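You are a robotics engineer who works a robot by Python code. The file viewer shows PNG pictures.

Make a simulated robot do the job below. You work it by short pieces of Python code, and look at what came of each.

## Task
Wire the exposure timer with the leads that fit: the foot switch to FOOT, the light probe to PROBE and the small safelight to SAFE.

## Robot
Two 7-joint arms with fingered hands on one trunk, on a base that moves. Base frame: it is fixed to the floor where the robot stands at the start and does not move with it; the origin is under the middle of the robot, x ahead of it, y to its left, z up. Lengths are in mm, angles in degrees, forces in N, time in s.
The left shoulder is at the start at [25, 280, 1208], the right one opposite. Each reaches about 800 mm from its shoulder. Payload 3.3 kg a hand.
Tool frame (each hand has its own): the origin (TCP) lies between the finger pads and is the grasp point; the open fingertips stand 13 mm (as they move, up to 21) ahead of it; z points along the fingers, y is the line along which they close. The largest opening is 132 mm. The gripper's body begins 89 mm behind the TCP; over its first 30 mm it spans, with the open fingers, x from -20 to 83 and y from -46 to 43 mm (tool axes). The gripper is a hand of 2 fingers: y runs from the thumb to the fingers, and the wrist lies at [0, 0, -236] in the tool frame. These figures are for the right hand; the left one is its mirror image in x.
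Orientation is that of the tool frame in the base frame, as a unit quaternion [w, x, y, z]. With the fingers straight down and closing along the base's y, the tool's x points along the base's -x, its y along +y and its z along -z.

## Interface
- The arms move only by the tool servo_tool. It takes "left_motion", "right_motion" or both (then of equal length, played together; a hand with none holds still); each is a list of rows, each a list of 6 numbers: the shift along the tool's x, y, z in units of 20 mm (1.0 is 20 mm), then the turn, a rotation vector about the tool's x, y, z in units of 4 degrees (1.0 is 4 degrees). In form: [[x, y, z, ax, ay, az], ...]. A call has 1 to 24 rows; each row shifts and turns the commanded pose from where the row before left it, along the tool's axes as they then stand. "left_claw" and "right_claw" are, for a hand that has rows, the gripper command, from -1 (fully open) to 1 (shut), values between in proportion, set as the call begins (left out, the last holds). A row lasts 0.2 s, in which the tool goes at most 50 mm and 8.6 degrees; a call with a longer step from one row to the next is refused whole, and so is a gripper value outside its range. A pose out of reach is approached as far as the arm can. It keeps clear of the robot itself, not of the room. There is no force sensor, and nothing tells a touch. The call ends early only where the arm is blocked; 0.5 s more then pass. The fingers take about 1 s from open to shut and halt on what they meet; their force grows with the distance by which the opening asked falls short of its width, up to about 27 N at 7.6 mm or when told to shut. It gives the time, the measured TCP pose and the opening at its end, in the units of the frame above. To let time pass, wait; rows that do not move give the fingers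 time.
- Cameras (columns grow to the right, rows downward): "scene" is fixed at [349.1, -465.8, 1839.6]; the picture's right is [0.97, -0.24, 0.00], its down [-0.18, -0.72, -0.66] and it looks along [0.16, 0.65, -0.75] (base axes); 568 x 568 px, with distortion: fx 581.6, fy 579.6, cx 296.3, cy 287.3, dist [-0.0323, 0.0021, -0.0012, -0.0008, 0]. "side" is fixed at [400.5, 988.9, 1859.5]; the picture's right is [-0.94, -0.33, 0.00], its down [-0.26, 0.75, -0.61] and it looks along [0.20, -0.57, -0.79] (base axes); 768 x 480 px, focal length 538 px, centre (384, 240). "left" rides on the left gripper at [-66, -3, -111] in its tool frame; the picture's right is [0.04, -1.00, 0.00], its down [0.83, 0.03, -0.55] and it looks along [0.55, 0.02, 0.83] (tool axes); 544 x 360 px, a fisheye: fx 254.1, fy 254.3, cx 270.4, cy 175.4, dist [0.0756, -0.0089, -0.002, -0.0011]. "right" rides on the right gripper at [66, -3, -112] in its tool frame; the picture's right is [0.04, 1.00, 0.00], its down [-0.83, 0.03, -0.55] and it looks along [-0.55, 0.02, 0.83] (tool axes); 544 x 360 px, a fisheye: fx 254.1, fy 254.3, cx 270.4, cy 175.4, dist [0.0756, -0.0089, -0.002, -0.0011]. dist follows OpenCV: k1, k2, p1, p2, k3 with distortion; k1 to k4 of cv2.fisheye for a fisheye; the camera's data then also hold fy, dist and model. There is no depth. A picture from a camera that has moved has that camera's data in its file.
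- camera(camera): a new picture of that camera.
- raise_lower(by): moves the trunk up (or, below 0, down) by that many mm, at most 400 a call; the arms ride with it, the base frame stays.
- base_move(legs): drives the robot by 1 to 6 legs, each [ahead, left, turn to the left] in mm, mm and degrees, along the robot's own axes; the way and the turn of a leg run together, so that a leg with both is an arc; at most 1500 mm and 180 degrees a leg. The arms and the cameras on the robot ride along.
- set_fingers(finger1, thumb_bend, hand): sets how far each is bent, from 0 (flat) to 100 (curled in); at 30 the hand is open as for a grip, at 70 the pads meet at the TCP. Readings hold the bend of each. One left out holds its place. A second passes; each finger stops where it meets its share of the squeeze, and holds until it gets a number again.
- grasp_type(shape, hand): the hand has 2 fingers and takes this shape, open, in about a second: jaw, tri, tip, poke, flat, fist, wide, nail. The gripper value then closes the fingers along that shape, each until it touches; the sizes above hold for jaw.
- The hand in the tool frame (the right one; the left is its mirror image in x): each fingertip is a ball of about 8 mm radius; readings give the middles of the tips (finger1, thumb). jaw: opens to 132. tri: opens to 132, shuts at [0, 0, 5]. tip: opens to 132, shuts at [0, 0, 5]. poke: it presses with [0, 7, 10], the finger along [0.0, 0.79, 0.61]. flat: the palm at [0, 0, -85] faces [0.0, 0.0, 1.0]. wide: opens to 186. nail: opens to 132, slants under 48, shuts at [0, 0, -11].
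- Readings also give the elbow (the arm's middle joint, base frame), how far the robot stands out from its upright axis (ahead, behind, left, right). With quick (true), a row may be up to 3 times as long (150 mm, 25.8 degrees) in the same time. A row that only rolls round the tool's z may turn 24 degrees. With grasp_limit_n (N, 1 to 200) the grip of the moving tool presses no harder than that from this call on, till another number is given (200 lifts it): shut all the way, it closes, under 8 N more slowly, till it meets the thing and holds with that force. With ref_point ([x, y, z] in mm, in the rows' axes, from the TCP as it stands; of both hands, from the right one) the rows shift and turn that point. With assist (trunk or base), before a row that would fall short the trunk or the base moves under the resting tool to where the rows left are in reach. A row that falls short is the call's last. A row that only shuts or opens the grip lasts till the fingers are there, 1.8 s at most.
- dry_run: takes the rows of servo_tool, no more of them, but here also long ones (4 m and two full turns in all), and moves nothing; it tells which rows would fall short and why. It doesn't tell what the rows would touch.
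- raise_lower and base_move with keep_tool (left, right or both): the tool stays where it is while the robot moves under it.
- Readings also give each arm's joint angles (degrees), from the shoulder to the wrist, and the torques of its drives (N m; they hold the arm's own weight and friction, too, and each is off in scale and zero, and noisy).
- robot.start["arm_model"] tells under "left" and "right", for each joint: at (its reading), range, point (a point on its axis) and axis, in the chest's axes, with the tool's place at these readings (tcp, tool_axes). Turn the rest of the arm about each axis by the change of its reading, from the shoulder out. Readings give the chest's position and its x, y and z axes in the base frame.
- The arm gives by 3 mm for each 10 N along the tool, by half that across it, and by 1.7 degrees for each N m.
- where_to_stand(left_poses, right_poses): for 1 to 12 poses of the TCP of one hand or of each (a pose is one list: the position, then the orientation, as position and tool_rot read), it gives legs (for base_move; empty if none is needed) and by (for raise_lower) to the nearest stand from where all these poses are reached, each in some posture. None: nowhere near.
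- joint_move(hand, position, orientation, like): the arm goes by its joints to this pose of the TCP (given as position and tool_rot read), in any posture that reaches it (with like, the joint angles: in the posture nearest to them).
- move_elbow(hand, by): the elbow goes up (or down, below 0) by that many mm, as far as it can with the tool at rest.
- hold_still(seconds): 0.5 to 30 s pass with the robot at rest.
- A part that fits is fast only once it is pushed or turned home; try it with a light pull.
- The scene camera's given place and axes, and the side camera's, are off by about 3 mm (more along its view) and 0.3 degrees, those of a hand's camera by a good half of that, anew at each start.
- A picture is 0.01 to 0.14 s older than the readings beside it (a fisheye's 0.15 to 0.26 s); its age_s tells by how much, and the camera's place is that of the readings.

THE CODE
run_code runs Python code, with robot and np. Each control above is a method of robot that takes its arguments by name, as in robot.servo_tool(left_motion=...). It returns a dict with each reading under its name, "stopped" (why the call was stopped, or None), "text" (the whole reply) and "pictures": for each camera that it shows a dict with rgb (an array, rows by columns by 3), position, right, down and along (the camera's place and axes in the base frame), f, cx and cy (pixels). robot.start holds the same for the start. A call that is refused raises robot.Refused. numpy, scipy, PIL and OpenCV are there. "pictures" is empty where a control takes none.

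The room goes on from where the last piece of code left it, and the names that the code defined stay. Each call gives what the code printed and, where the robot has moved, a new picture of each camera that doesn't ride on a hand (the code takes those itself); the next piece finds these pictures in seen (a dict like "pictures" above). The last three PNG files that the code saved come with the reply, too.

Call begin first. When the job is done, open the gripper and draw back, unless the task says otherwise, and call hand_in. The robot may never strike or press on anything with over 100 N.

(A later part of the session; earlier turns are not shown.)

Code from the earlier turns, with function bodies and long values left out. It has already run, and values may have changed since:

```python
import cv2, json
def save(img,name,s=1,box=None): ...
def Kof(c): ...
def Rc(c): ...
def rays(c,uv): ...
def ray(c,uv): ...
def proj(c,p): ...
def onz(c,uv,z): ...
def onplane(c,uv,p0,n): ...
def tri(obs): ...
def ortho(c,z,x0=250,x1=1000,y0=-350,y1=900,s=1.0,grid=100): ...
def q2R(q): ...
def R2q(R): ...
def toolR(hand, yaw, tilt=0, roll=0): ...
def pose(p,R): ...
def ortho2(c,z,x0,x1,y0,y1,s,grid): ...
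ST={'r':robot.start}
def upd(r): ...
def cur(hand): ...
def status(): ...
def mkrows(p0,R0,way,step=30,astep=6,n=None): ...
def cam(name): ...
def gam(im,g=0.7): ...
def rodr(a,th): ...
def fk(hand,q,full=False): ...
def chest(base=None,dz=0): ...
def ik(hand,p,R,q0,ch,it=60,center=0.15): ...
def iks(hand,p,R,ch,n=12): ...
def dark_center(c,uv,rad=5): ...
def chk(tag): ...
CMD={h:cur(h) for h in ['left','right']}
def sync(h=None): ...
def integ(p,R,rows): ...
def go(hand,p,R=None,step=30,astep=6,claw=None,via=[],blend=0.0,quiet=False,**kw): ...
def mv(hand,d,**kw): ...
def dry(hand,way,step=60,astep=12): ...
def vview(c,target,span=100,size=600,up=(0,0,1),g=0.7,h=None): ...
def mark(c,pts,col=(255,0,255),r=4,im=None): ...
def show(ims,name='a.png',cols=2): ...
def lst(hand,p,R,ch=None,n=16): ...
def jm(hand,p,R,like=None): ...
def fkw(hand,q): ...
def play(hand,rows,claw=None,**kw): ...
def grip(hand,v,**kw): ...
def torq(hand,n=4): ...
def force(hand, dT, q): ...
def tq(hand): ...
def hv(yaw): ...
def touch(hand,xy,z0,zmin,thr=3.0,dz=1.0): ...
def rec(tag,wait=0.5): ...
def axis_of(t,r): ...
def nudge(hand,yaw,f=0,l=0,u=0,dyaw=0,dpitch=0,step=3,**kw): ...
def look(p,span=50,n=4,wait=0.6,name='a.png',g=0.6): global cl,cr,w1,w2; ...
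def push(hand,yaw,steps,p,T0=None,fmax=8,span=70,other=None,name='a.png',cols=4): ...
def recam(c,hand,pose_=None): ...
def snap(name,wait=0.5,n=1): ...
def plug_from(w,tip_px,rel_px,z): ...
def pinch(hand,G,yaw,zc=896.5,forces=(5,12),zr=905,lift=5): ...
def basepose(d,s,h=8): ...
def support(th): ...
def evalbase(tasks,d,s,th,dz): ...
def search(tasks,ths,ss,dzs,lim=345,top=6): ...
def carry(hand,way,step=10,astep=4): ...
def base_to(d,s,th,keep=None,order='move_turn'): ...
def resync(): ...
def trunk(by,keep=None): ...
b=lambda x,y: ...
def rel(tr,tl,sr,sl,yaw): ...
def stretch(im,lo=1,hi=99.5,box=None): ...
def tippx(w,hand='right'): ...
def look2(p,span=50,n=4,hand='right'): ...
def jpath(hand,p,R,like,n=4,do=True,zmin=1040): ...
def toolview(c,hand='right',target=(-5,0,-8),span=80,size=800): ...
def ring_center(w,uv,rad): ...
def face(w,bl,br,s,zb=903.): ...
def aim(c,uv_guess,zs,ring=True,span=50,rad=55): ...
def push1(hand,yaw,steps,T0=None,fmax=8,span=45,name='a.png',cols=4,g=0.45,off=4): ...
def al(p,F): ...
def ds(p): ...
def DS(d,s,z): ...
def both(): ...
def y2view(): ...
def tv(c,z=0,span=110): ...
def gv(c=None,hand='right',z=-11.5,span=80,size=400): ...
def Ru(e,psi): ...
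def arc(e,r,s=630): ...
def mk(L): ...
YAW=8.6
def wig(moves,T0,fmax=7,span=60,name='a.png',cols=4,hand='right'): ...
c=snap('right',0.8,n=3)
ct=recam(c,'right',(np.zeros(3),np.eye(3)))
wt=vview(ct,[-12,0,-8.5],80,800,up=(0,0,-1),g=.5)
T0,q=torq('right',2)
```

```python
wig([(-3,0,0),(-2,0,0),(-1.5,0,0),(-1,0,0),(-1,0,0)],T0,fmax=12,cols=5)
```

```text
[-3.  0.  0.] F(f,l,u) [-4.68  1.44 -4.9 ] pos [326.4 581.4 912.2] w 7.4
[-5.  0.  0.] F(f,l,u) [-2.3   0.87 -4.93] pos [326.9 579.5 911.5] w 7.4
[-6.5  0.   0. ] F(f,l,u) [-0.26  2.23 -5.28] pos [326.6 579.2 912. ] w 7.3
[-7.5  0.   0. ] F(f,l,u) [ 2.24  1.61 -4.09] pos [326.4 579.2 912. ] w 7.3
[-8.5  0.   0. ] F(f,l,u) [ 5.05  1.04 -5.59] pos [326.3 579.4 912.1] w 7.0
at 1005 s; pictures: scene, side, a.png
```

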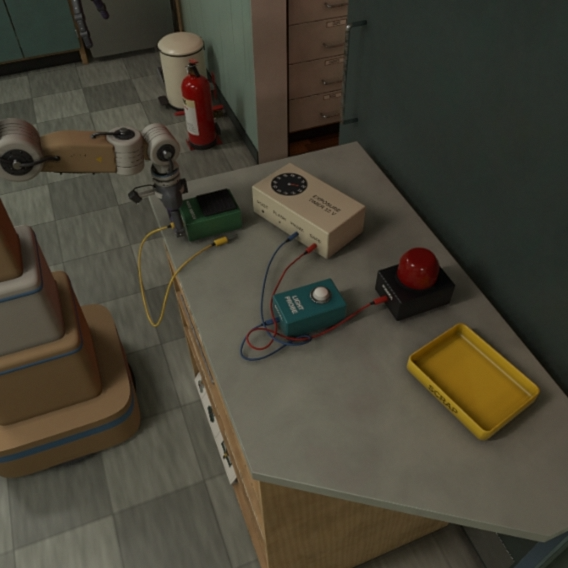

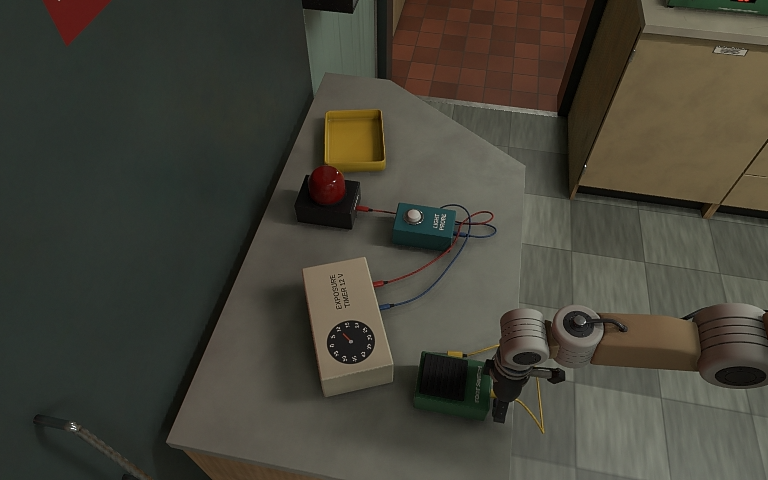

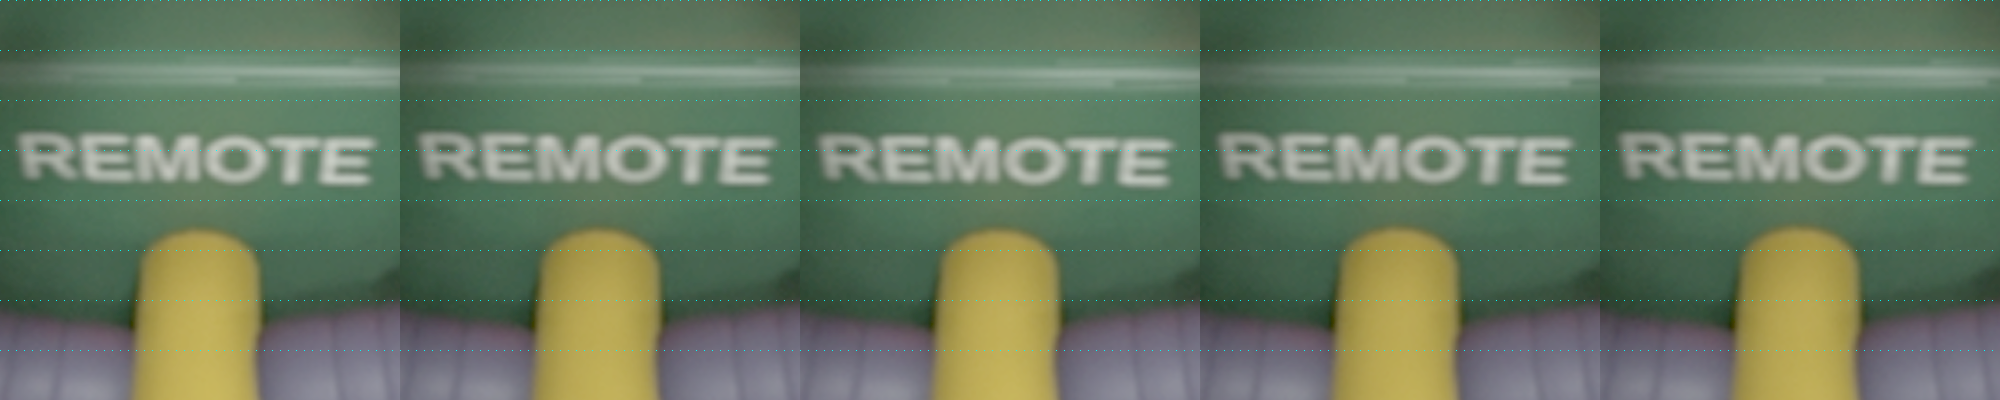

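```python
nudge('right',YAW,f=4,quiet=True); grip('right',0.62,grasp_limit_n=200)
nudge('right',YAW,f=-8,step=4,quiet=True); mv('right',[0,0,40],quiet=True)
way=[(DS(395,528,1000),toolR('right',8)),(DS(470,520,1005),toolR('right',8))]
if dry('right',way):
    go('right',way[-1][0],way[-1][1],via=way[:-1],step=15)
c=snap('right',0.6,n=3); print(ds(c['position'])); show([vview(c,DS(410,530,925),90,600,up=hv(8),g=.5),vview(c,DS(490,460,907),160,600,up=hv(8),g=.5)]); save(gam(c['rgb'],.7),'b.png'); status()
```

```text
right claw 0.62 w 26.8 [67.0, 51.0] [[-0.3, 20.6, -11.5], [-0.4, -21.8, -12.0]]
3 rows: right hand would fall short: row 3 (row 3: the arm is stretched; short by 4.0 mm and 0.0 degrees; the last pose is in reach with the trunk moved by -50.0 mm; with assist the robot looks for a place from which the rows are in reach)
right fingertips at the last pose, as now bent (base frame): [[391.0, 600.0, 1016.0], [397.0, 557.0, 1017.0]]
[ 329.95  526.75 1065.1 ]
left [ 228.   930.1 1249.2] z [ 0.2  -0.06 -0.98] x [ 0.94 -0.26  0.21] w 130.7 q [112.0, 7.6, -93.6, 84.2, -84.1, 12.0, 54.5] elb [48.1, 1115.5, 1534.9]
right [319.2 578.3 953.6] z [ 0.    0.01 -1.  ] x [-0.99 -0.15 -0.  ] w 26.9 q [35.0, 0.4, 2.4, 59.1, -11.6, -93.9, -80.9] elb [48.0, 538.1, 1201.9]
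base [-197.4, 787.6, 8.3] chest [-192.0, 787.1, 1424.1] trunk [-706.0, 55.0] t 1008.6 stopped None
at 1009 s; pictures: scene, side, a.png, b.png
```

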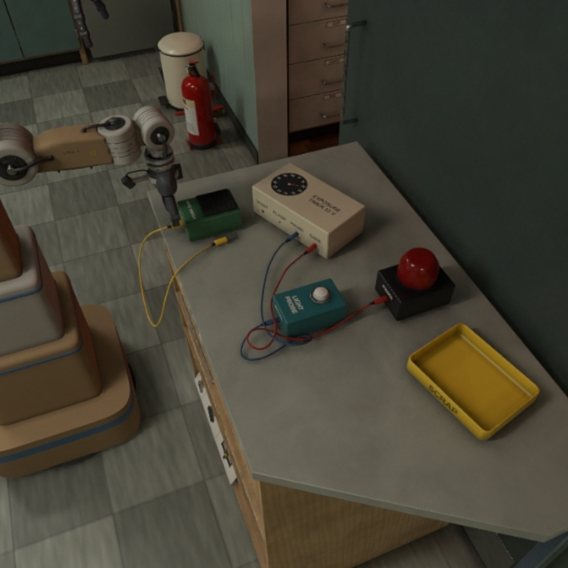

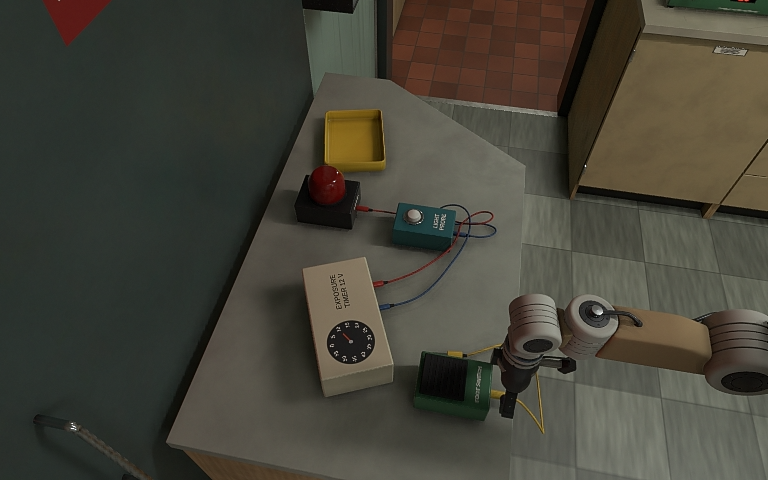

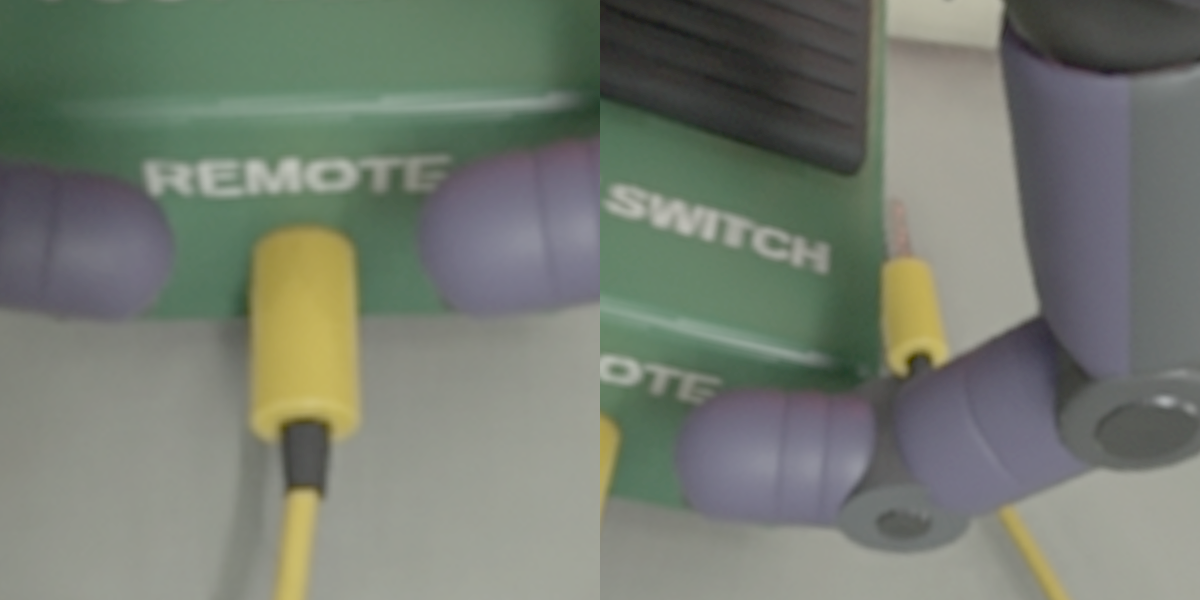

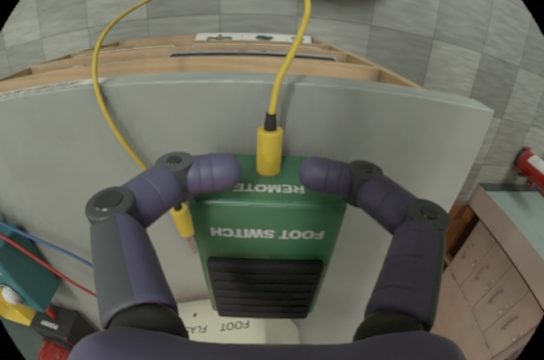

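```python
go('right',DS(399,528.6,930),toolR('right',8.6),step=6); go('right',DS(402,528.6,916),toolR('right',8.6),step=4)
T0,q=torq('right',3)
grip('right',1,grasp_limit_n=8); grip('right',1,grasp_limit_n=16)
wig([(0,0,0),(-1,0,0),(-1,0,0),(-0.8,0,0),(-0.6,0,0)],T0,fmax=5.5,cols=5)
```

```text
right at [323.  578.2 930.6] err [ 1.45 -0.79  0.6 ] rot err [ 0.35 -0.09 -0.22] w 26.9
right at [326.4 577.  917. ] err [ 1.88 -2.4   1.  ] rot err [ 0.35 -0.09 -0.22] w 26.9
right claw 1 w 13.3 [72.0, 57.0] [[-0.3, 14.0, -12.2], [0.2, -12.9, -11.5]]
right claw 1 w 11.4 [72.0, 58.0] [[-0.3, 14.0, -12.2], [0.3, -12.3, -11.3]]
[0. 0. 0.] F(f,l,u) [-0.14  0.52 -0.79] pos [326.5 578.  916.8] w 10.9
[-1.  0.  0.] F(f,l,u) [ 2.09 -0.56 -0.14] pos [326.2 578.4 916.7] w 10.8
[-2.  0.  0.] F(f,l,u) [ 3.22  0.41 -0.01] pos [326.  578.3 916.7] w 10.8
[-2.8  0.   0. ] F(f,l,u) [ 5.56 -0.54  0.27] pos [325.3 578.3 916.4] w 10.8
at 1018 s; pictures: scene, side, a.png
```

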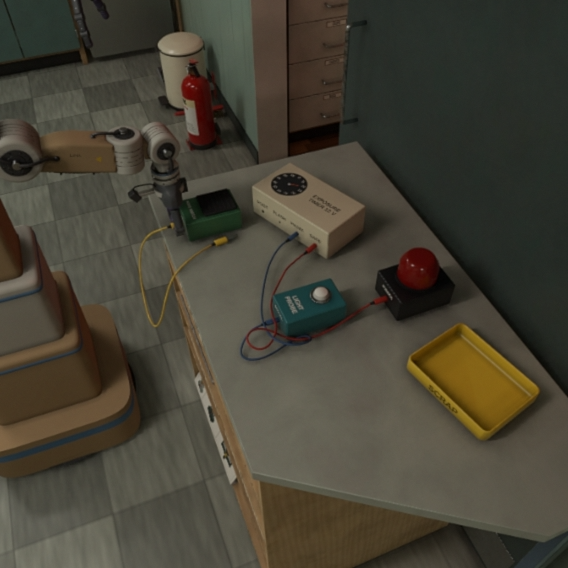

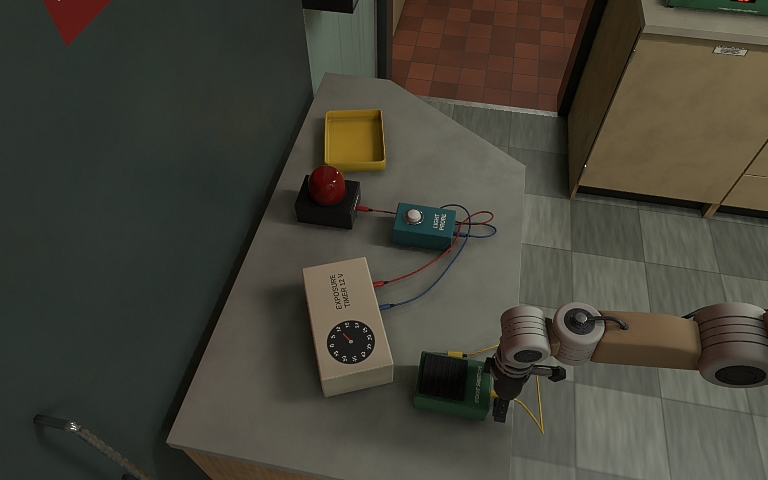

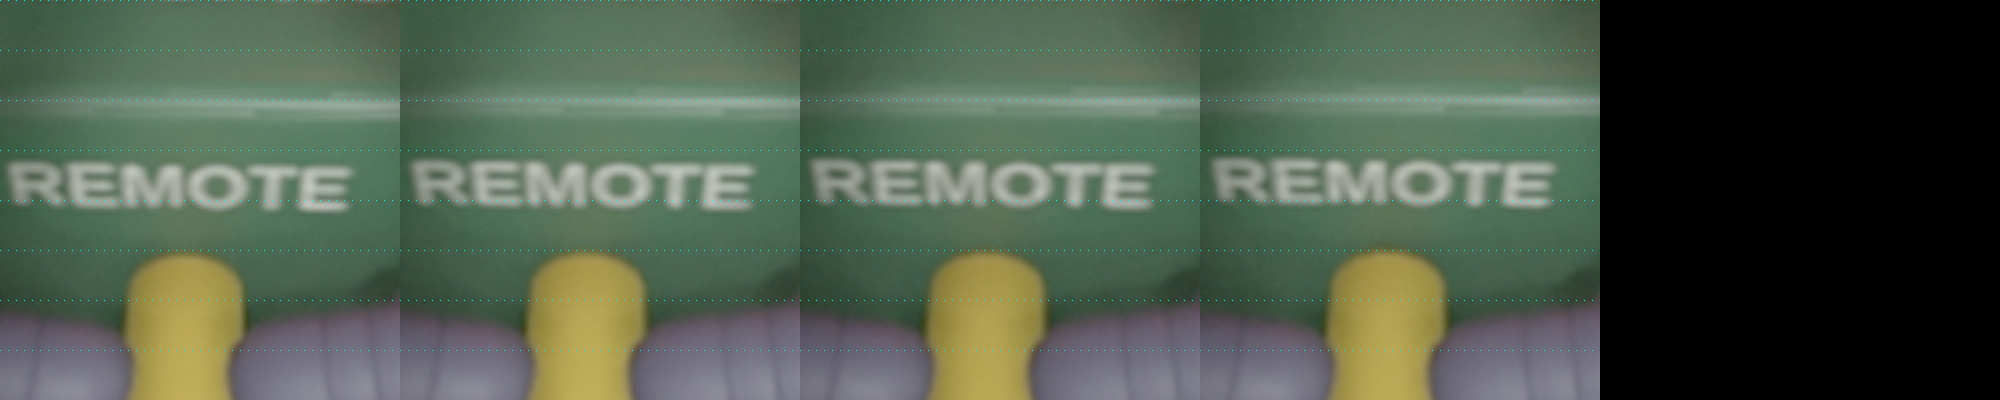

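```python
wig([(3.5,0,0),(2,0,0),(1.5,0,0)],T0,fmax=8.5,cols=3)
nudge('right',YAW,f=-3.5,quiet=True); grip('right',0.6,grasp_limit_n=200)
nudge('right',YAW,f=-8,step=4,quiet=True); mv('right',[0,0,45],quiet=True); go('right',DS(400,500,1020),toolR('right',8),step=15)
FO=np.array([531.6,577.8,925.5])
for rl in (35,-35): print(rl,toolR('right',32.3,0,rl)[:,2]@hv(122.3))
print(ds(FO)); status()
```

```text
[3.5 0.  0. ] F(f,l,u) [-1.57  0.75  0.74] pos [325.5 578.  916.6] w 10.8
[5.5 0.  0. ] F(f,l,u) [-4.72  1.19  0.71] pos [325.9 577.8 916.2] w 10.8
[7. 0. 0.] F(f,l,u) [-7.47  0.66 -0.54] pos [325.9 578.7 916. ] w 10.8
right claw 0.6 w 25.7 [67.0, 50.0] [[-0.4, 21.4, -9.8], [0.4, -22.1, -12.1]]
right at [ 326.5  548.8 1020. ] err [-0.02 -2.    0.  ] rot err [-0.12  0.11 -0.09] w 25.2
35 0.5735764363510462
-35 -0.5735764363510462
[606.84 498.19 925.5 ]
left [ 228.   930.  1249.3] z [ 0.2  -0.06 -0.98] x [ 0.94 -0.26  0.21] w 130.7 q [112.0, 7.6, -93.6, 84.2, -84.1, 12.0, 54.5] elb [50.4, 1114.4, 1533.6]
right [ 326.5  548.8 1020. ] z [-0. -0. -1.] x [-0.99 -0.14  0.  ] w 25.2 q [37.3, 1.0, 8.3, 69.3, -15.3, -106.7, -82.4] elb [58.4, 531.5, 1209.3]
base [-197.4, 787.6, 8.3] chest [-192.9, 787.2, 1425.1] trunk [-706.0, 55.0] t 1026.4 stopped None
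at 1026 s; pictures: scene, side, a.png
```

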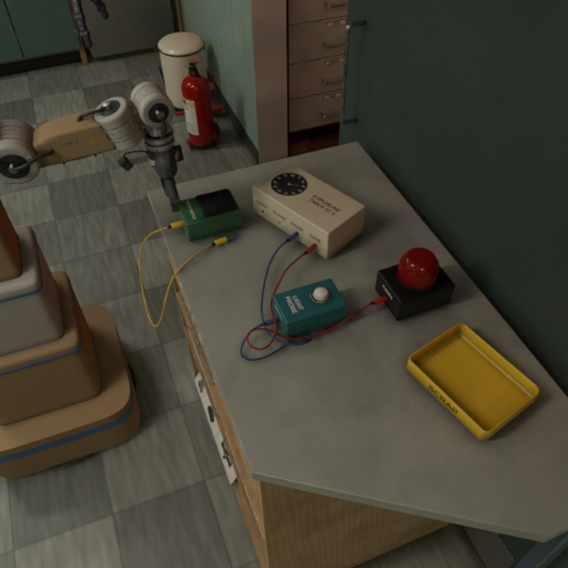

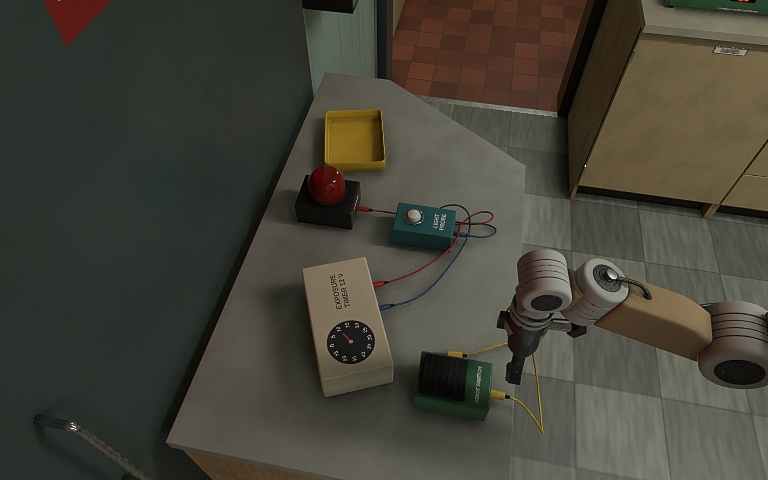

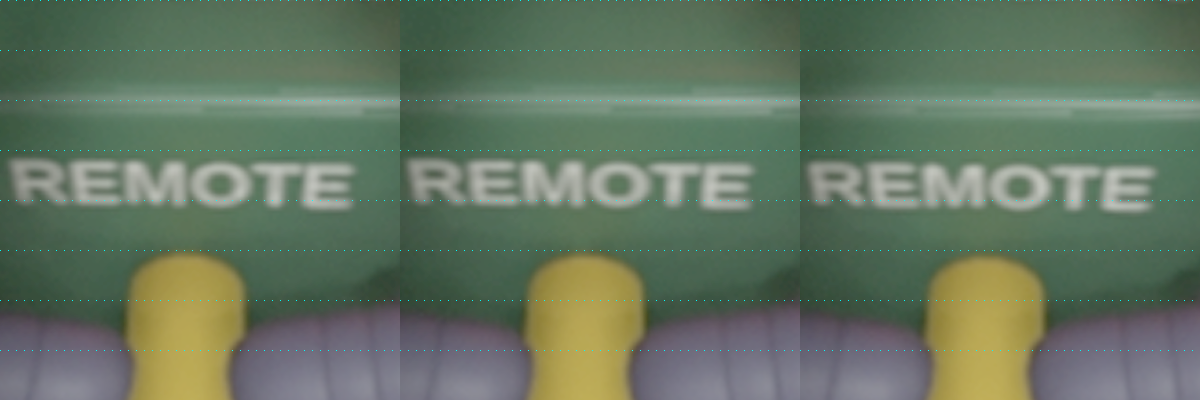

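```python
sc,sd=seen['scene'],seen['side']
print('loop bottom',ds(tri([(sc,(155,326)),(sd,(543,432))])[0]))
RF=toolR('right',32.3,0,35)
def FT(a): return FO-hv(32.3)*a-RF[:,2]*6
qu=[96,30,-120,90,-65,10,50]; qd=[45,0,0,50,-10,-85,-80]
def tk(q): return [('right',DS(470,468,915),toolR('right',98,20),np.array(q)+[0,0,0,0,0,0,-60]),('right',DS(490,410,914),toolR('right',20),q),('right',FT(48),RF,q),('right',FT(12),RF,q)]
print('up'); r1=search(tk(qu),[0,10,20],[600,680,760],[-60,-160,-240],top=4)
print('down'); r2=search(tk(qd),[0,10,20],[600,680,760],[0,-60,-160],top=4)
```

```text
loop bottom [275.78 478.7  660.74]
up
(19.0, 47, 600, 20, -60, [([66, 54, -96, 102, -49, -10, -30], 0.0, 35), ([77, 45, -106, 96, -65, -12, 58], 0.0, 19), ([74, 34, -108, 44, -53, 43, 14], 0.0, 31), ([74, 22, -128, 26, -35, 62, 28], 0.0, 19)])
(15.0, 67, 600, 10, -160, [([87, 44, -101, 108, -59, 0, -18], 0.0, 25), ([98, 32, -115, 101, -69, 3, 65], 0.0, 15), ([89, 24, -113, 50, -59, 48, 20], 0.0, 25), ([89, 13, -132, 32, -43, 66, 29], 0.0, 15)])
(15.0, 47, 680, 20, -60, [([64, 67, -96, 103, -46, -4, -40], 0.0, 38), ([74, 59, -103, 98, -64, -12, 46], 0.0, 20), ([74, 40, -114, 40, -54, 52, 6], 0.0, 30), ([74, 30, -132, 25, -32, 69, 24], 0.0, 15)])
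(13.0, 67, 600, 10, -240, [([102, 45, -103, 114, -63, 10, -9], 0.0, 21), ([113, 32, -118, 106, -71, 15, 69], 0.0, 13), ([100, 27, -115, 58, -62, 51, 25], 0.0, 22), ([100, 16, -130, 41, -53, 67, 28], 0.0, 17)])
down
(-4.6, 47, 600, 20, -60, [([16, -23, 44, 104, -29, -109, -172], 2.3, 0), ([9, 0, 10, 102, -5, -111, -88], 0.0, 4), ([43, -2, 56, 53, -34, -110, -98], 0.0, 5), ([51, 10, 46, 25, -36, -94, -91], 0.0, 21)])
(-6.199999999999999, 67, 600, 10, -60, [([15, -23, 30, 97, -28, -107, -168], 0.0, 0), ([15, -2, -1, 94, -7, -109, -85], 0.0, 6), ([50, 1, 42, 28, -42, -96, -86], 0.0, 19), ([55, -2, 36, 25, 0, -92, -120], 13.6, 21)])
(-17.4, 47, 600, 20, 0, [([19, -18, 55, 86, -66, -99, -144], 0.0, 5), ([8, 0, 12, 91, -13, -98, -82], 0.0, 17), ([44, 10, 46, 25, -35, -87, -96], 0.0, 23), ([48, 5, 45, 27, 0, -89, -125], 21.2, 25)])
(-18.6, 67, 680, 10, -60, [([27, -23, 58, 96, -51, -115, -170], 0.0, 0), ([13, -1, 14, 97, -11, -110, -95], 0.0, 5), ([51, 10, 47, 25, -42, -99, -93], 0.0, 16), ([62, 11, 37, 5, 0, -87, -127], 10.8, 3)])
at 1026 s; pictures: none, as the robot has not moved
```

```python
ql=ST['r']['left_joint angles']
for (d_,s_,z_,yw,tl) in [(560,620,1010,-75,55),(550,610,1020,-70,45),(545,590,1030,-65,40),(530,600,1020,-55,50)]:
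    for th,dd in ((10,67),(15,56)):
        print((d_,s_,z_,yw,tl),th,evalbase([('left',DS(d_,s_,z_),toolR('left',yw,tl),ql)],dd,610,th,-160))
print(evalbase(tk(qu),67,610,10,-160)); print(evalbase(tk(qu),56,610,15,-160))
jpath('right',DS(340,470,1150),toolR('right',8,0),[100,30,-120,95,-68,5,60],do=False)
```

```text
(560, 620, 1010, -75, 55) 10 [([83, 6, -94, 53, -38, 34, -33], 0.0, 29)]
(560, 620, 1010, -75, 55) 15 [([85, -9, -110, 31, -26, 52, -25], 0.0, 14)]
(550, 610, 1020, -70, 45) 10 [([88, 5, -94, 62, -45, 21, -22], 0.0, 28)]
(550, 610, 1020, -70, 45) 15 [([90, -9, -101, 43, -42, 34, -25], 0.0, 14)]
(545, 590, 1030, -65, 40) 10 [([92, 1, -94, 65, -48, 15, -13], 0.0, 24)]
(545, 590, 1030, -65, 40) 15 [([94, -12, -100, 47, -46, 26, -17], 0.0, 11)]
(530, 600, 1020, -55, 50) 10 [([82, 14, -88, 87, -39, -6, -6], 0.0, 37)]
(530, 600, 1020, -55, 50) 15 [([83, 5, -90, 75, -38, 1, -10], 0.0, 28)]
[([87, 46, -101, 108, -59, 0, -19], 0.0, 25), ([98, 34, -114, 101, -69, 3, 64], 0.0, 15), ([89, 25, -114, 49, -60, 49, 18], 0.0, 24), ([89, 14, -132, 33, -44, 67, 28], 0.0, 15)]
[([86, 53, -100, 112, -60, -1, -18], 0.0, 24), ([98, 41, -114, 105, -70, 1, 66], 0.0, 14), ([89, 35, -110, 57, -60, 44, 20], 0.0, 24), ([89, 23, -124, 37, -54, 60, 20], 0.0, 23)]
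goal [ 111.   38. -120.   90.  -74.   17.   50.] 8.038873388460929e-14 10.480167690378906
   0.0 [ 324.79  548.5  1022.81] [ 0. -0. -1.] elb [  60.97  529.49 1210.32]
   0.12 [ 440.28  582.34 1129.53] [ 0.47 -0.08 -0.88] elb [  94.14  518.49 1245.57]
   0.25 [ 497.59  650.46 1236.81] [ 0.77  0.02 -0.64] elb [ 119.48  506.11 1283.84]
   0.38 [ 500.33  727.6  1302.31] [ 0.86  0.22 -0.46] elb [ 137.08  491.81 1323.53]
   0.5 [ 471.2   780.17 1307.85] [ 0.8   0.4  -0.45] elb [ 147.15  475.18 1363.28]
   0.62 [ 432.44  781.5  1265.86] [ 0.66  0.47 -0.59] elb [ 149.94  456.03 1401.94]
   0.75 [ 391.5   724.27 1207.6 ] [ 0.49  0.38 -0.79] elb [ 145.65  434.41 1438.4 ]
   0.88 [ 341.12  624.12 1163.67] [ 0.27  0.18 -0.94] elb [ 134.56  410.61 1471.48]
   1.0 [ 271.25  512.76 1149.97] [ 0. -0. -1.] elb [ 117.12  385.18 1499.94]
not moved
at 1026 s; pictures: none, as the robot has not moved
```

```python
upd(robot.grasp_type(shape='jaw',hand='right')); grip('right',0.98,grasp_limit_n=10)
jpath('right',DS(340,470,1150),toolR('right',8,0),[100,30,-120,95,-68,5,60],zmin=1000)
status()
```

```text
right claw 0.98 w 27.2 [71.0, 51.0] [[0.1, 4.6, 6.0], [0.2, -40.8, 4.4]]
goal [ 111.   38. -120.   90.  -74.   17.   50.] 8.038873388460929e-14 10.480167690378906
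   0.0 [ 324.53  548.67 1021.89] [ 0.  0. -1.] elb [  60.97  529.49 1210.32]
   0.12 [ 440.23  582.31 1128.6 ] [ 0.47 -0.08 -0.88] elb [  94.14  518.49 1245.57]
   0.25 [ 497.74  650.27 1235.99] [ 0.76  0.02 -0.64] elb [ 119.48  506.11 1283.84]
   0.38 [ 500.61  727.31 1301.7 ] [ 0.86  0.22 -0.47] elb [ 137.08  491.81 1323.53]
   0.5 [ 471.51  779.86 1307.5 ] [ 0.8   0.4  -0.45] elb [ 147.15  475.18 1363.28]
   0.62 [ 432.7   781.26 1265.72] [ 0.66  0.47 -0.59] elb [ 149.94  456.03 1401.94]
   0.75 [ 391.66  724.13 1207.58] [ 0.49  0.38 -0.79] elb [ 145.65  434.41 1438.4 ]
   0.88 [ 341.19  624.07 1163.69] [ 0.27  0.18 -0.94] elb [ 134.56  410.61 1471.48]
   1.0 [ 271.25  512.76 1149.97] [ 0. -0. -1.] elb [ 117.12  385.18 1499.94]
right jm [ 498.   650.3 1236.4] err [0.26 0.03 0.41] [-0.28  0.21  0.17] [55.6, 10.2, -22.8, 75.3, -31.6, -76.7, -48.6] None
right jm [ 471.6  778.6 1306.5] err [ 0.02 -0.54 -0.21] [-0.07 -0.09 -0.07] [73.9, 19.6, -54.3, 80.7, -45.8, -46.2, -15.8] None
right jm [ 393.2  723.2 1202.2] err [ 0.    0.29 -0.61] [-0.01 -0.06 -0.02] [91.0, 29.4, -84.7, 85.4, -60.7, -15.9, 16.0] None
right jm [ 271.6  512.9 1149.7] err [ 0.32  0.16 -0.3 ] [ 0.13 -0.22  0.02] [111.3, 38.8, -119.4, 91.1, -73.7, 15.9, 50.5] None
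left [ 228.1  929.  1251.4] z [ 0.2  -0.06 -0.98] x [ 0.94 -0.26  0.21] w 130.7 q [112.0, 7.7, -93.9, 84.4, -83.8, 11.9, 54.6] elb [46.7, 1116.1, 1533.5]
right [ 271.4  511.9 1150. ] z [ 0.  0. -1.] x [-0.99 -0.14 -0.  ] w 0.0 q [111.3, 38.8, -119.4, 90.8, -73.9, 16.1, 50.2] elb [111.0, 381.9, 1504.4]
base [-197.4, 787.6, 8.3] chest [-193.0, 786.8, 1427.0] trunk [-706.0, 55.0] t 1038.8 stopped None
at 1039 s; pictures: scene, side
```

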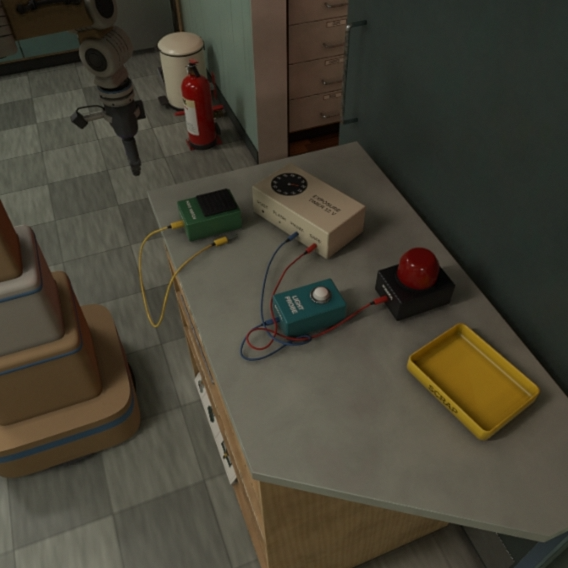

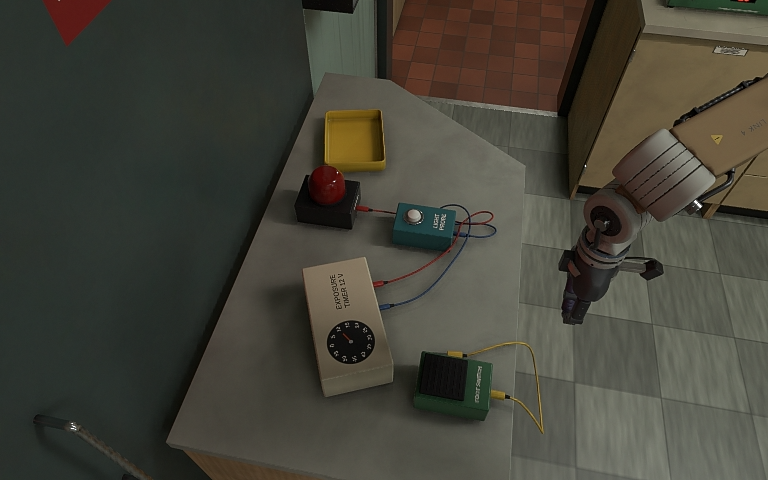

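```python
base_to(62,610,10,order='turn_move')
trunk(-130,keep='both')
way=[(DS(485,470,1040),toolR('right',8,0))]
if dry('right',way): go('right',*way[0],step=20)
c=snap('right',0.6,n=3); print(ds(c['position'])); show([vview(c,DS(410,530,925),80,600,up=hv(8),g=.5),vview(c,DS(490,460,907),160,600,up=hv(8),g=.5)]); save(ortho2(c,907.5,340,520,440,620,4.0,10),'b.png'); status()
```

```text
legs [[0.0, 0.0, 9.7], [111.3, -220.1, 0.0]] -> d,s,th 60.684876233249135 609.9906850080215 9.8 stopped None []
trunk [-17.4, 609.9, 1296.9] None
3 rows: every row is in reach
right at [ 414.3  533.  1038.8] err [-0.57  0.08 -1.2 ] rot err [0.34 0.14 0.38] w 0.0
[ 419.  467. 1152.]
left [ 372.1  825.  1249.6] z [ 0.21 -0.02 -0.98] x [ 0.97 -0.09  0.21] w 130.7 q [134.7, 0.2, -106.3, 67.8, -83.8, 38.5, 43.4] elb [118.5, 924.0, 1492.4]
right [ 415.3  532.7 1039.3] z [-0.  0. -1.] x [-0.99 -0.14  0.  ] w 0.0 q [116.7, 23.3, -118.9, 103.1, -66.9, 19.4, 87.5] elb [351.9, 341.4, 1408.0]
base [-25.0, 612.7, 17.8] chest [-18.3, 610.6, 1296.1] trunk [-578.0, 183.0] t 1048.8 stopped None
at 1049 s; pictures: scene, side, a.png, b.png
```

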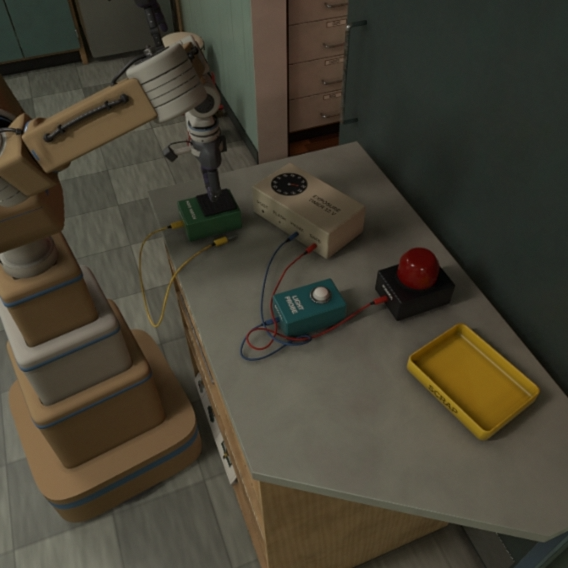

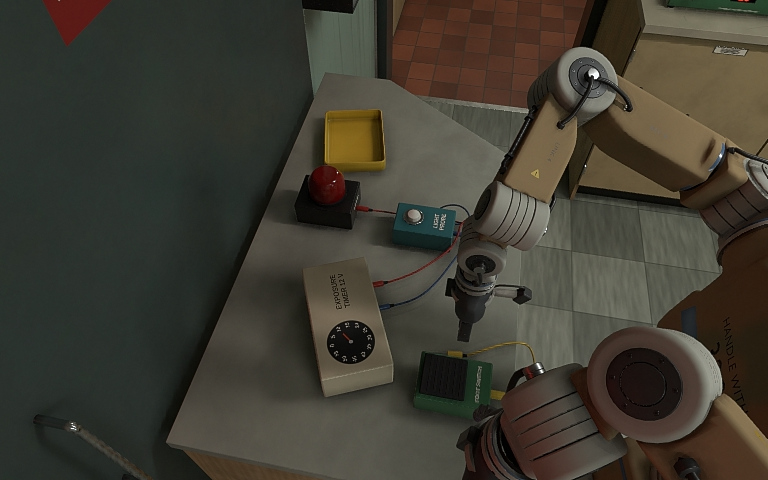

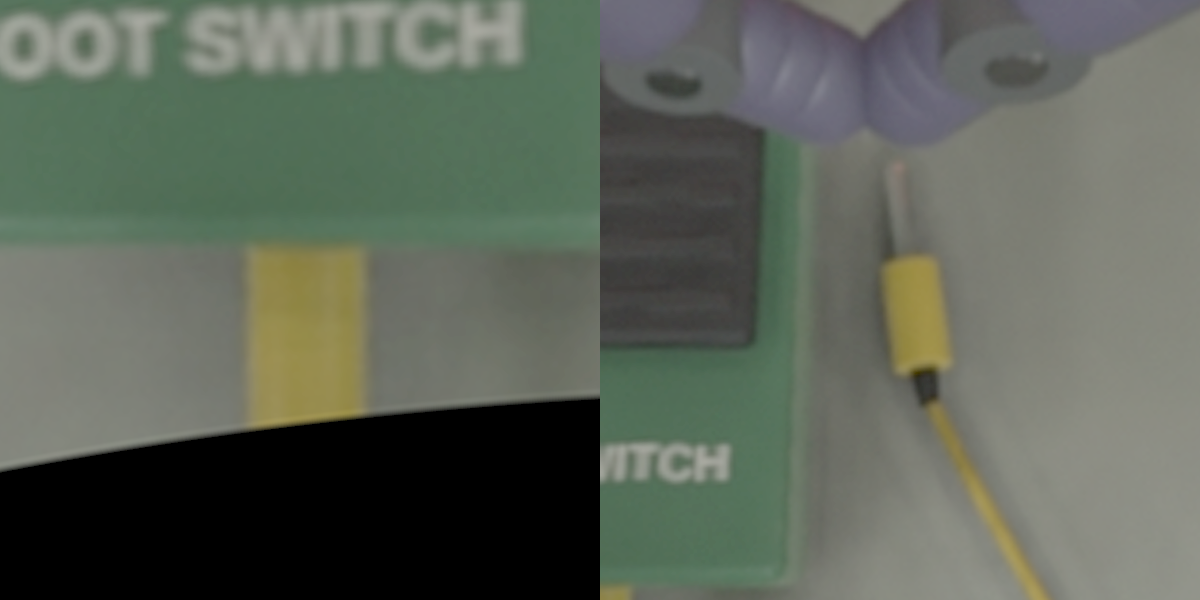

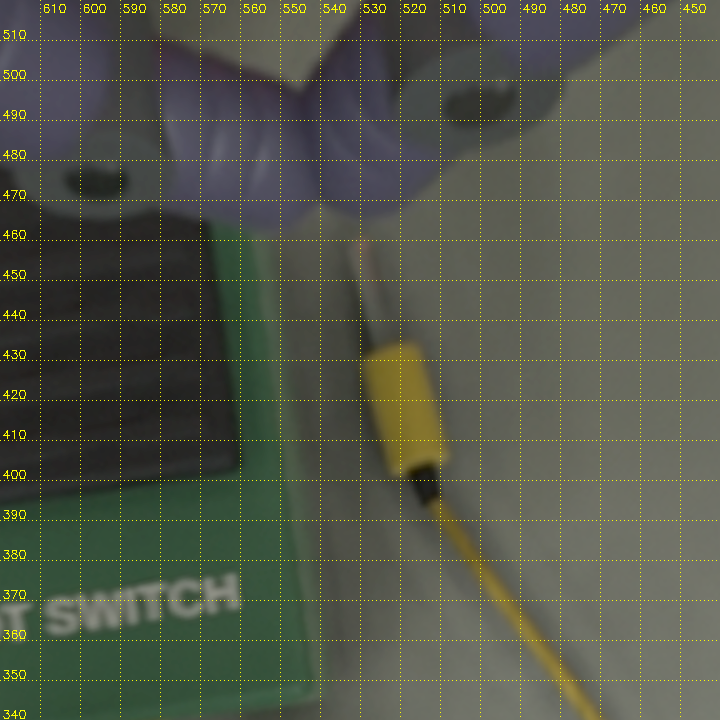

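```python
Rp=toolR('right',99,20); Pp=DS(484,470.5,915.5)
way=[(DS(484,445,1010),toolR('right',60,10)),(Pp-Rp[:,2]*70,Rp)]
if dry('right',way+[(Pp,Rp),(Pp-hv(98)*60,Rp)]):
    go('right',way[-1][0],way[-1][1],via=way[:-1],step=15,astep=6)
    go('right',Pp-Rp[:,2]*35,Rp,step=8); T0,q=torq('right',2); ims=[snap('right',0.5)]
    for k in (15,6,0):
        go('right',Pp-Rp[:,2]*k,Rp,step=5); T,q=torq('right',1); f=force('right',T-T0,q); print(k,f)
        if np.linalg.norm(f)>5: break
    ims.append(snap('right',0.5)); show([vview(c,DS(486,460,907),130,500,g=.6) for c in ims])
```

```text
12 rows: every row is in reach
right at [417.2 510.6 980.6] err [-0.35  0.97 -0.68] rot err [-0.15 -0.09  0.29] w 0.0
right at [415.8 522.6 948.6] err [0.12 1.14 0.21] rot err [-0.13 -0.07  0.22] w 0.0
right at [414.7 528.5 927.7] err [ 0.09  0.29 -1.9 ] rot err [-0.13 -0.07  0.22] w 0.0
15 [-0.02  0.36 -0.5 ]
right at [412.2 531.6 920.3] err [-1.93  0.35 -0.84] rot err [-0.13 -0.07  0.22] w 0.0
6 [ 0.02  0.04 -0.14]
right at [412.3 535.4 915. ] err [-1.51  2.12 -0.5 ] rot err [-0.13 -0.07  0.22] w 0.0
0 [0.17 0.31 1.5 ]
at 1060 s; pictures: scene, side, a.png
```

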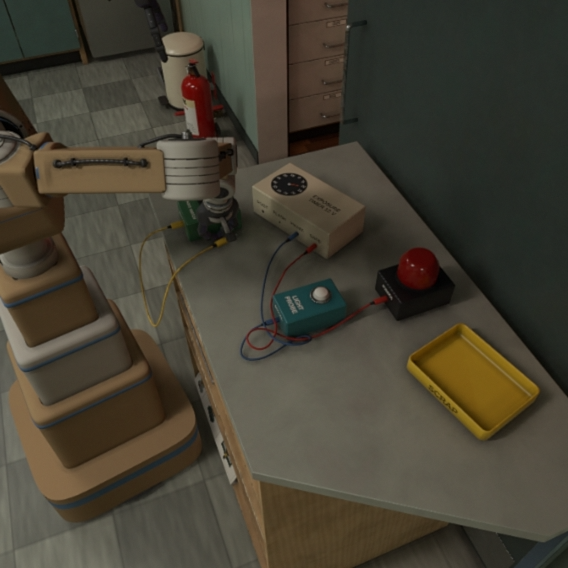

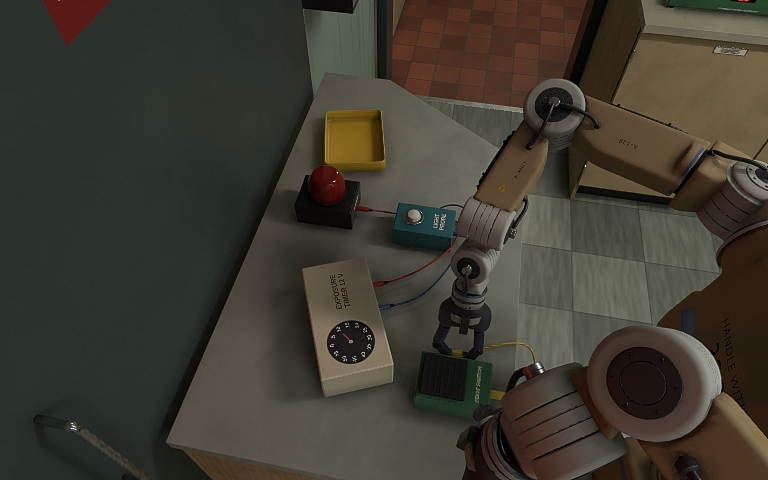

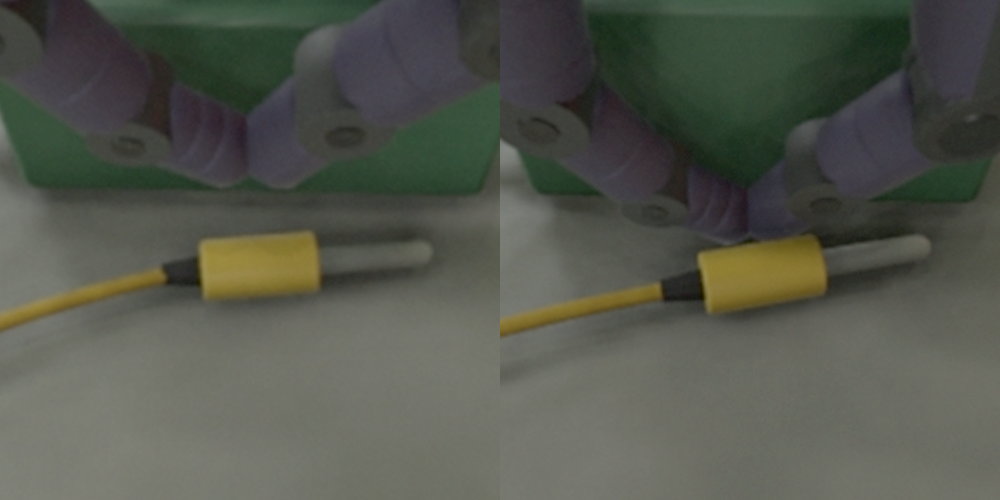

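```python
ims=[]; p0=Pp+[0,0,0.8]+hv(8)*1
for k in (15,30,45,58):
    p=p0+hv(-76)*k
    go('right',p,toolR('right',100,20),step=3); c=snap('right',0.5); T,q=tq('right'); print(k,force('right',T-T0,q))
    ims.append(vview(c,p*[1,1,0]+hv(-76)*15+[0,0,907],150,400,g=.6))
show(ims,cols=4)
p,R_=CMD['right']; go('right',p+hv(104)*6+[0,0,3],R_,step=2); go('right',p+hv(104)*8+[0,0,25],R_,step=5)
c=snap('right',1.5); a=ortho2(c,907.5,320,520,380,560,2.5,20)
go('right',p+[0,0,90],R_,step=15); c=snap('right',1.0); save(np.hstack([a,ortho2(c,907.5,320,520,380,560,2.5,20)]),'b.png')
```

```text
right at [417.5 519.3 916.1] err [-0.93  0.43 -0.2 ] rot err [0.03 0.11 0.15] w 0.0
15 [ 0.13 -0.22  0.43]
right at [421.3 506.3 915.9] err [-0.76  1.99 -0.4 ] rot err [0.01 0.29 0.02] w 0.0
30 [ 0.14 -0.06  0.15]
right at [425.6 490.8 915.8] err [-0.09  1.04 -0.5 ] rot err [ 0.02  0.14 -0.01] w 0.0
45 [ 0.27 -0.41  1.03]
right at [428.4 479.1 917.6] err [-0.43  1.96  1.3 ] rot err [ 0.02  0.14 -0.01] w 0.0
58 [ 0.2  -0.43  1.21]
right at [427.2 482.8 918.7] err [-0.18 -0.16 -0.6 ] rot err [0.03 0.11 0.15] w 0.0
right at [426.5 485.5 940.9] err [-0.4   0.59 -0.4 ] rot err [0.03 0.11 0.15] w 0.0
right at [ 429.4  477.8 1007.7] err [0.57 0.66 1.4 ] rot err [0.1  0.22 0.01] w 0.0
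at 1074 s; pictures: scene, side, a.png, b.png
```

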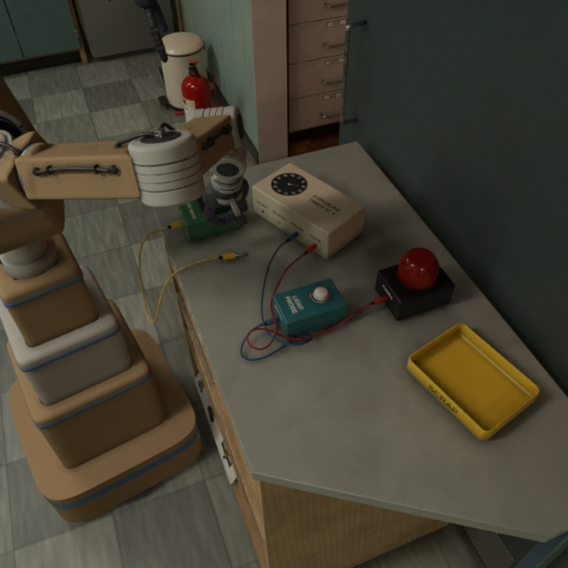

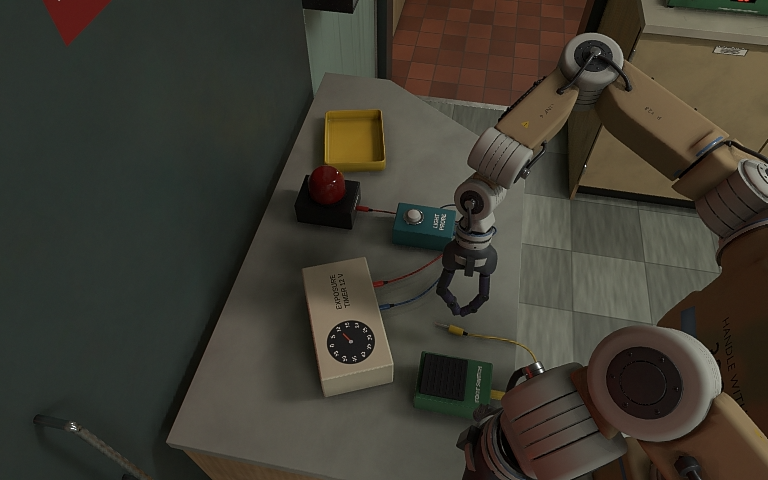

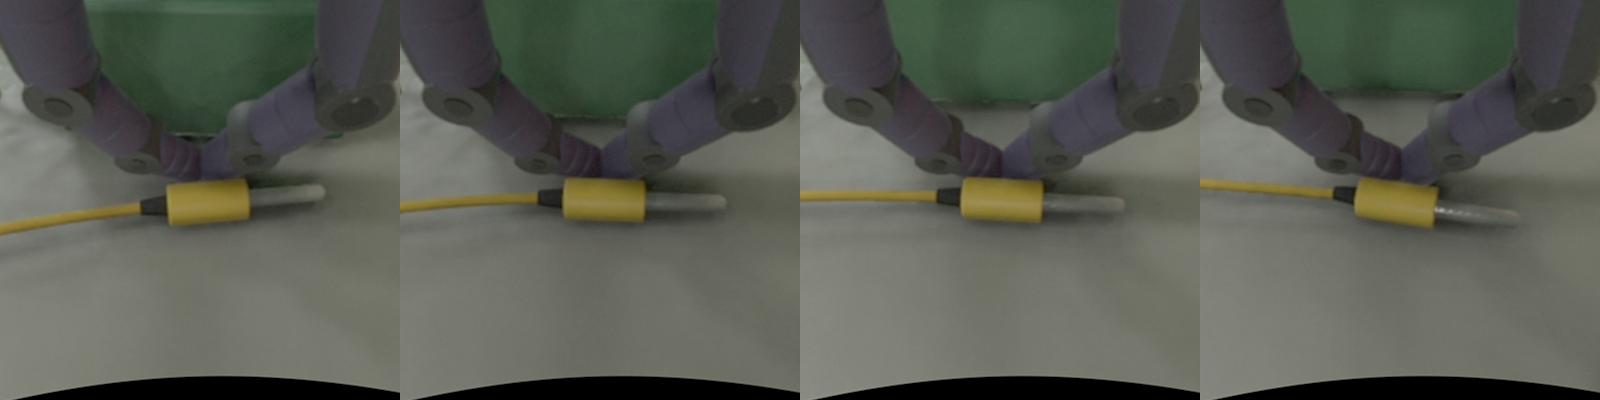

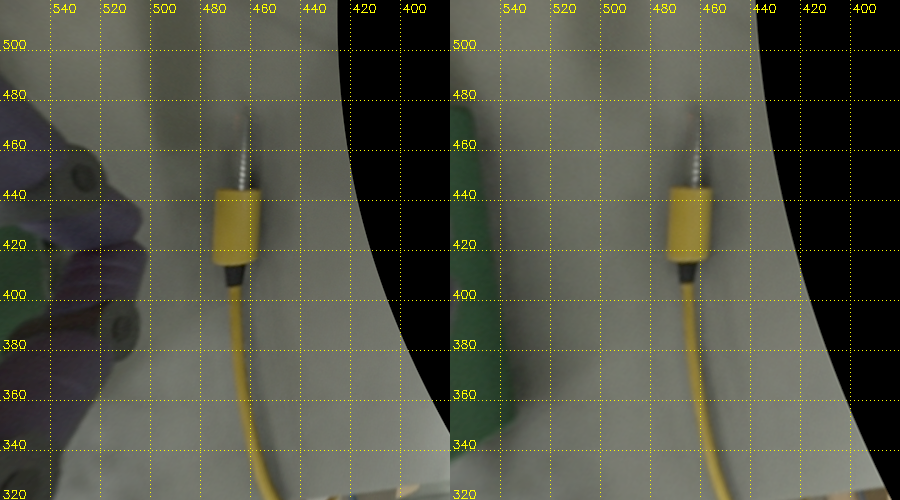

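```python
way=[(np.array([450,500,1010.]),toolR('right',60,10)),(FO-hv(32.3)*60-hv(122.3)*20+[0,0,75],toolR('right',32.3,0,10))]
if dry('right',way): go('right',way[-1][0],way[-1][1],via=way[:-1],step=15,astep=6)
grip('right',0.82,grasp_limit_n=200)
c1=snap('right',0.8,n=3); ct=recam(c1,'right',(np.zeros(3),np.eye(3)))
def planeview(c,ct,x):
    ys=np.arange(-80,80,1/5.);zs=np.arange(-100,30,1/5.);Y,Z=np.meshgrid(ys,zs)
    uv=proj(ct,np.c_[np.full(Y.size,x),Y.ravel(),Z.ravel()]).astype(np.float32)
    im=gam(cv2.remap(c['rgb'],uv[:,0].reshape(Y.shape),uv[:,1].reshape(Y.shape),cv2.INTER_CUBIC),.5)
    for y in range(-70,71,10): im[::3,int((y+80)*5)]=(255,255,0); cv2.putText(im,str(y),(int((y+80)*5)+2,12),0,.4,(255,255,0))
    for z in range(-90,30,10): im[int((z+100)*5),::3]=(255,255,0); cv2.putText(im,str(z),(2,int((z+100)*5)-2),0,.4,(255,255,0))
    return im
save(planeview(c1,ct,11),'a.png'); save(gam(c1['rgb'],.7),'b.png'); status()
```

```text
7 rows: every row is in reach
right at [491.7 528.9 999.2] err [ 0.13  0.07 -1.3 ] rot err [-0.01  0.17  0.47] w 0.0
right claw 0.82 w 13.0 [66.0, 66.0] [[0.5, 13.3, 5.3], [-0.6, -14.9, 4.0]]
left [ 372.2  824.8 1249.7] z [ 0.21 -0.02 -0.98] x [ 0.97 -0.09  0.21] w 130.7 q [134.8, 0.3, -106.3, 67.9, -83.9, 38.5, 43.5] elb [119.6, 923.6, 1495.7]
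right [491.6 529.1 999.3] z [-0.09  0.15 -0.98] x [-0.85 -0.53  0.  ] w 13.0 q [103.5, 24.9, -115.7, 73.2, -67.8, 25.1, 36.0] elb [370.5, 340.2, 1343.2]
base [-25.0, 612.7, 17.8] chest [-16.1, 610.2, 1297.1] trunk [-578.0, 183.0] t 1079.2 stopped None
at 1079 s; pictures: scene, side, a.png, b.png
```

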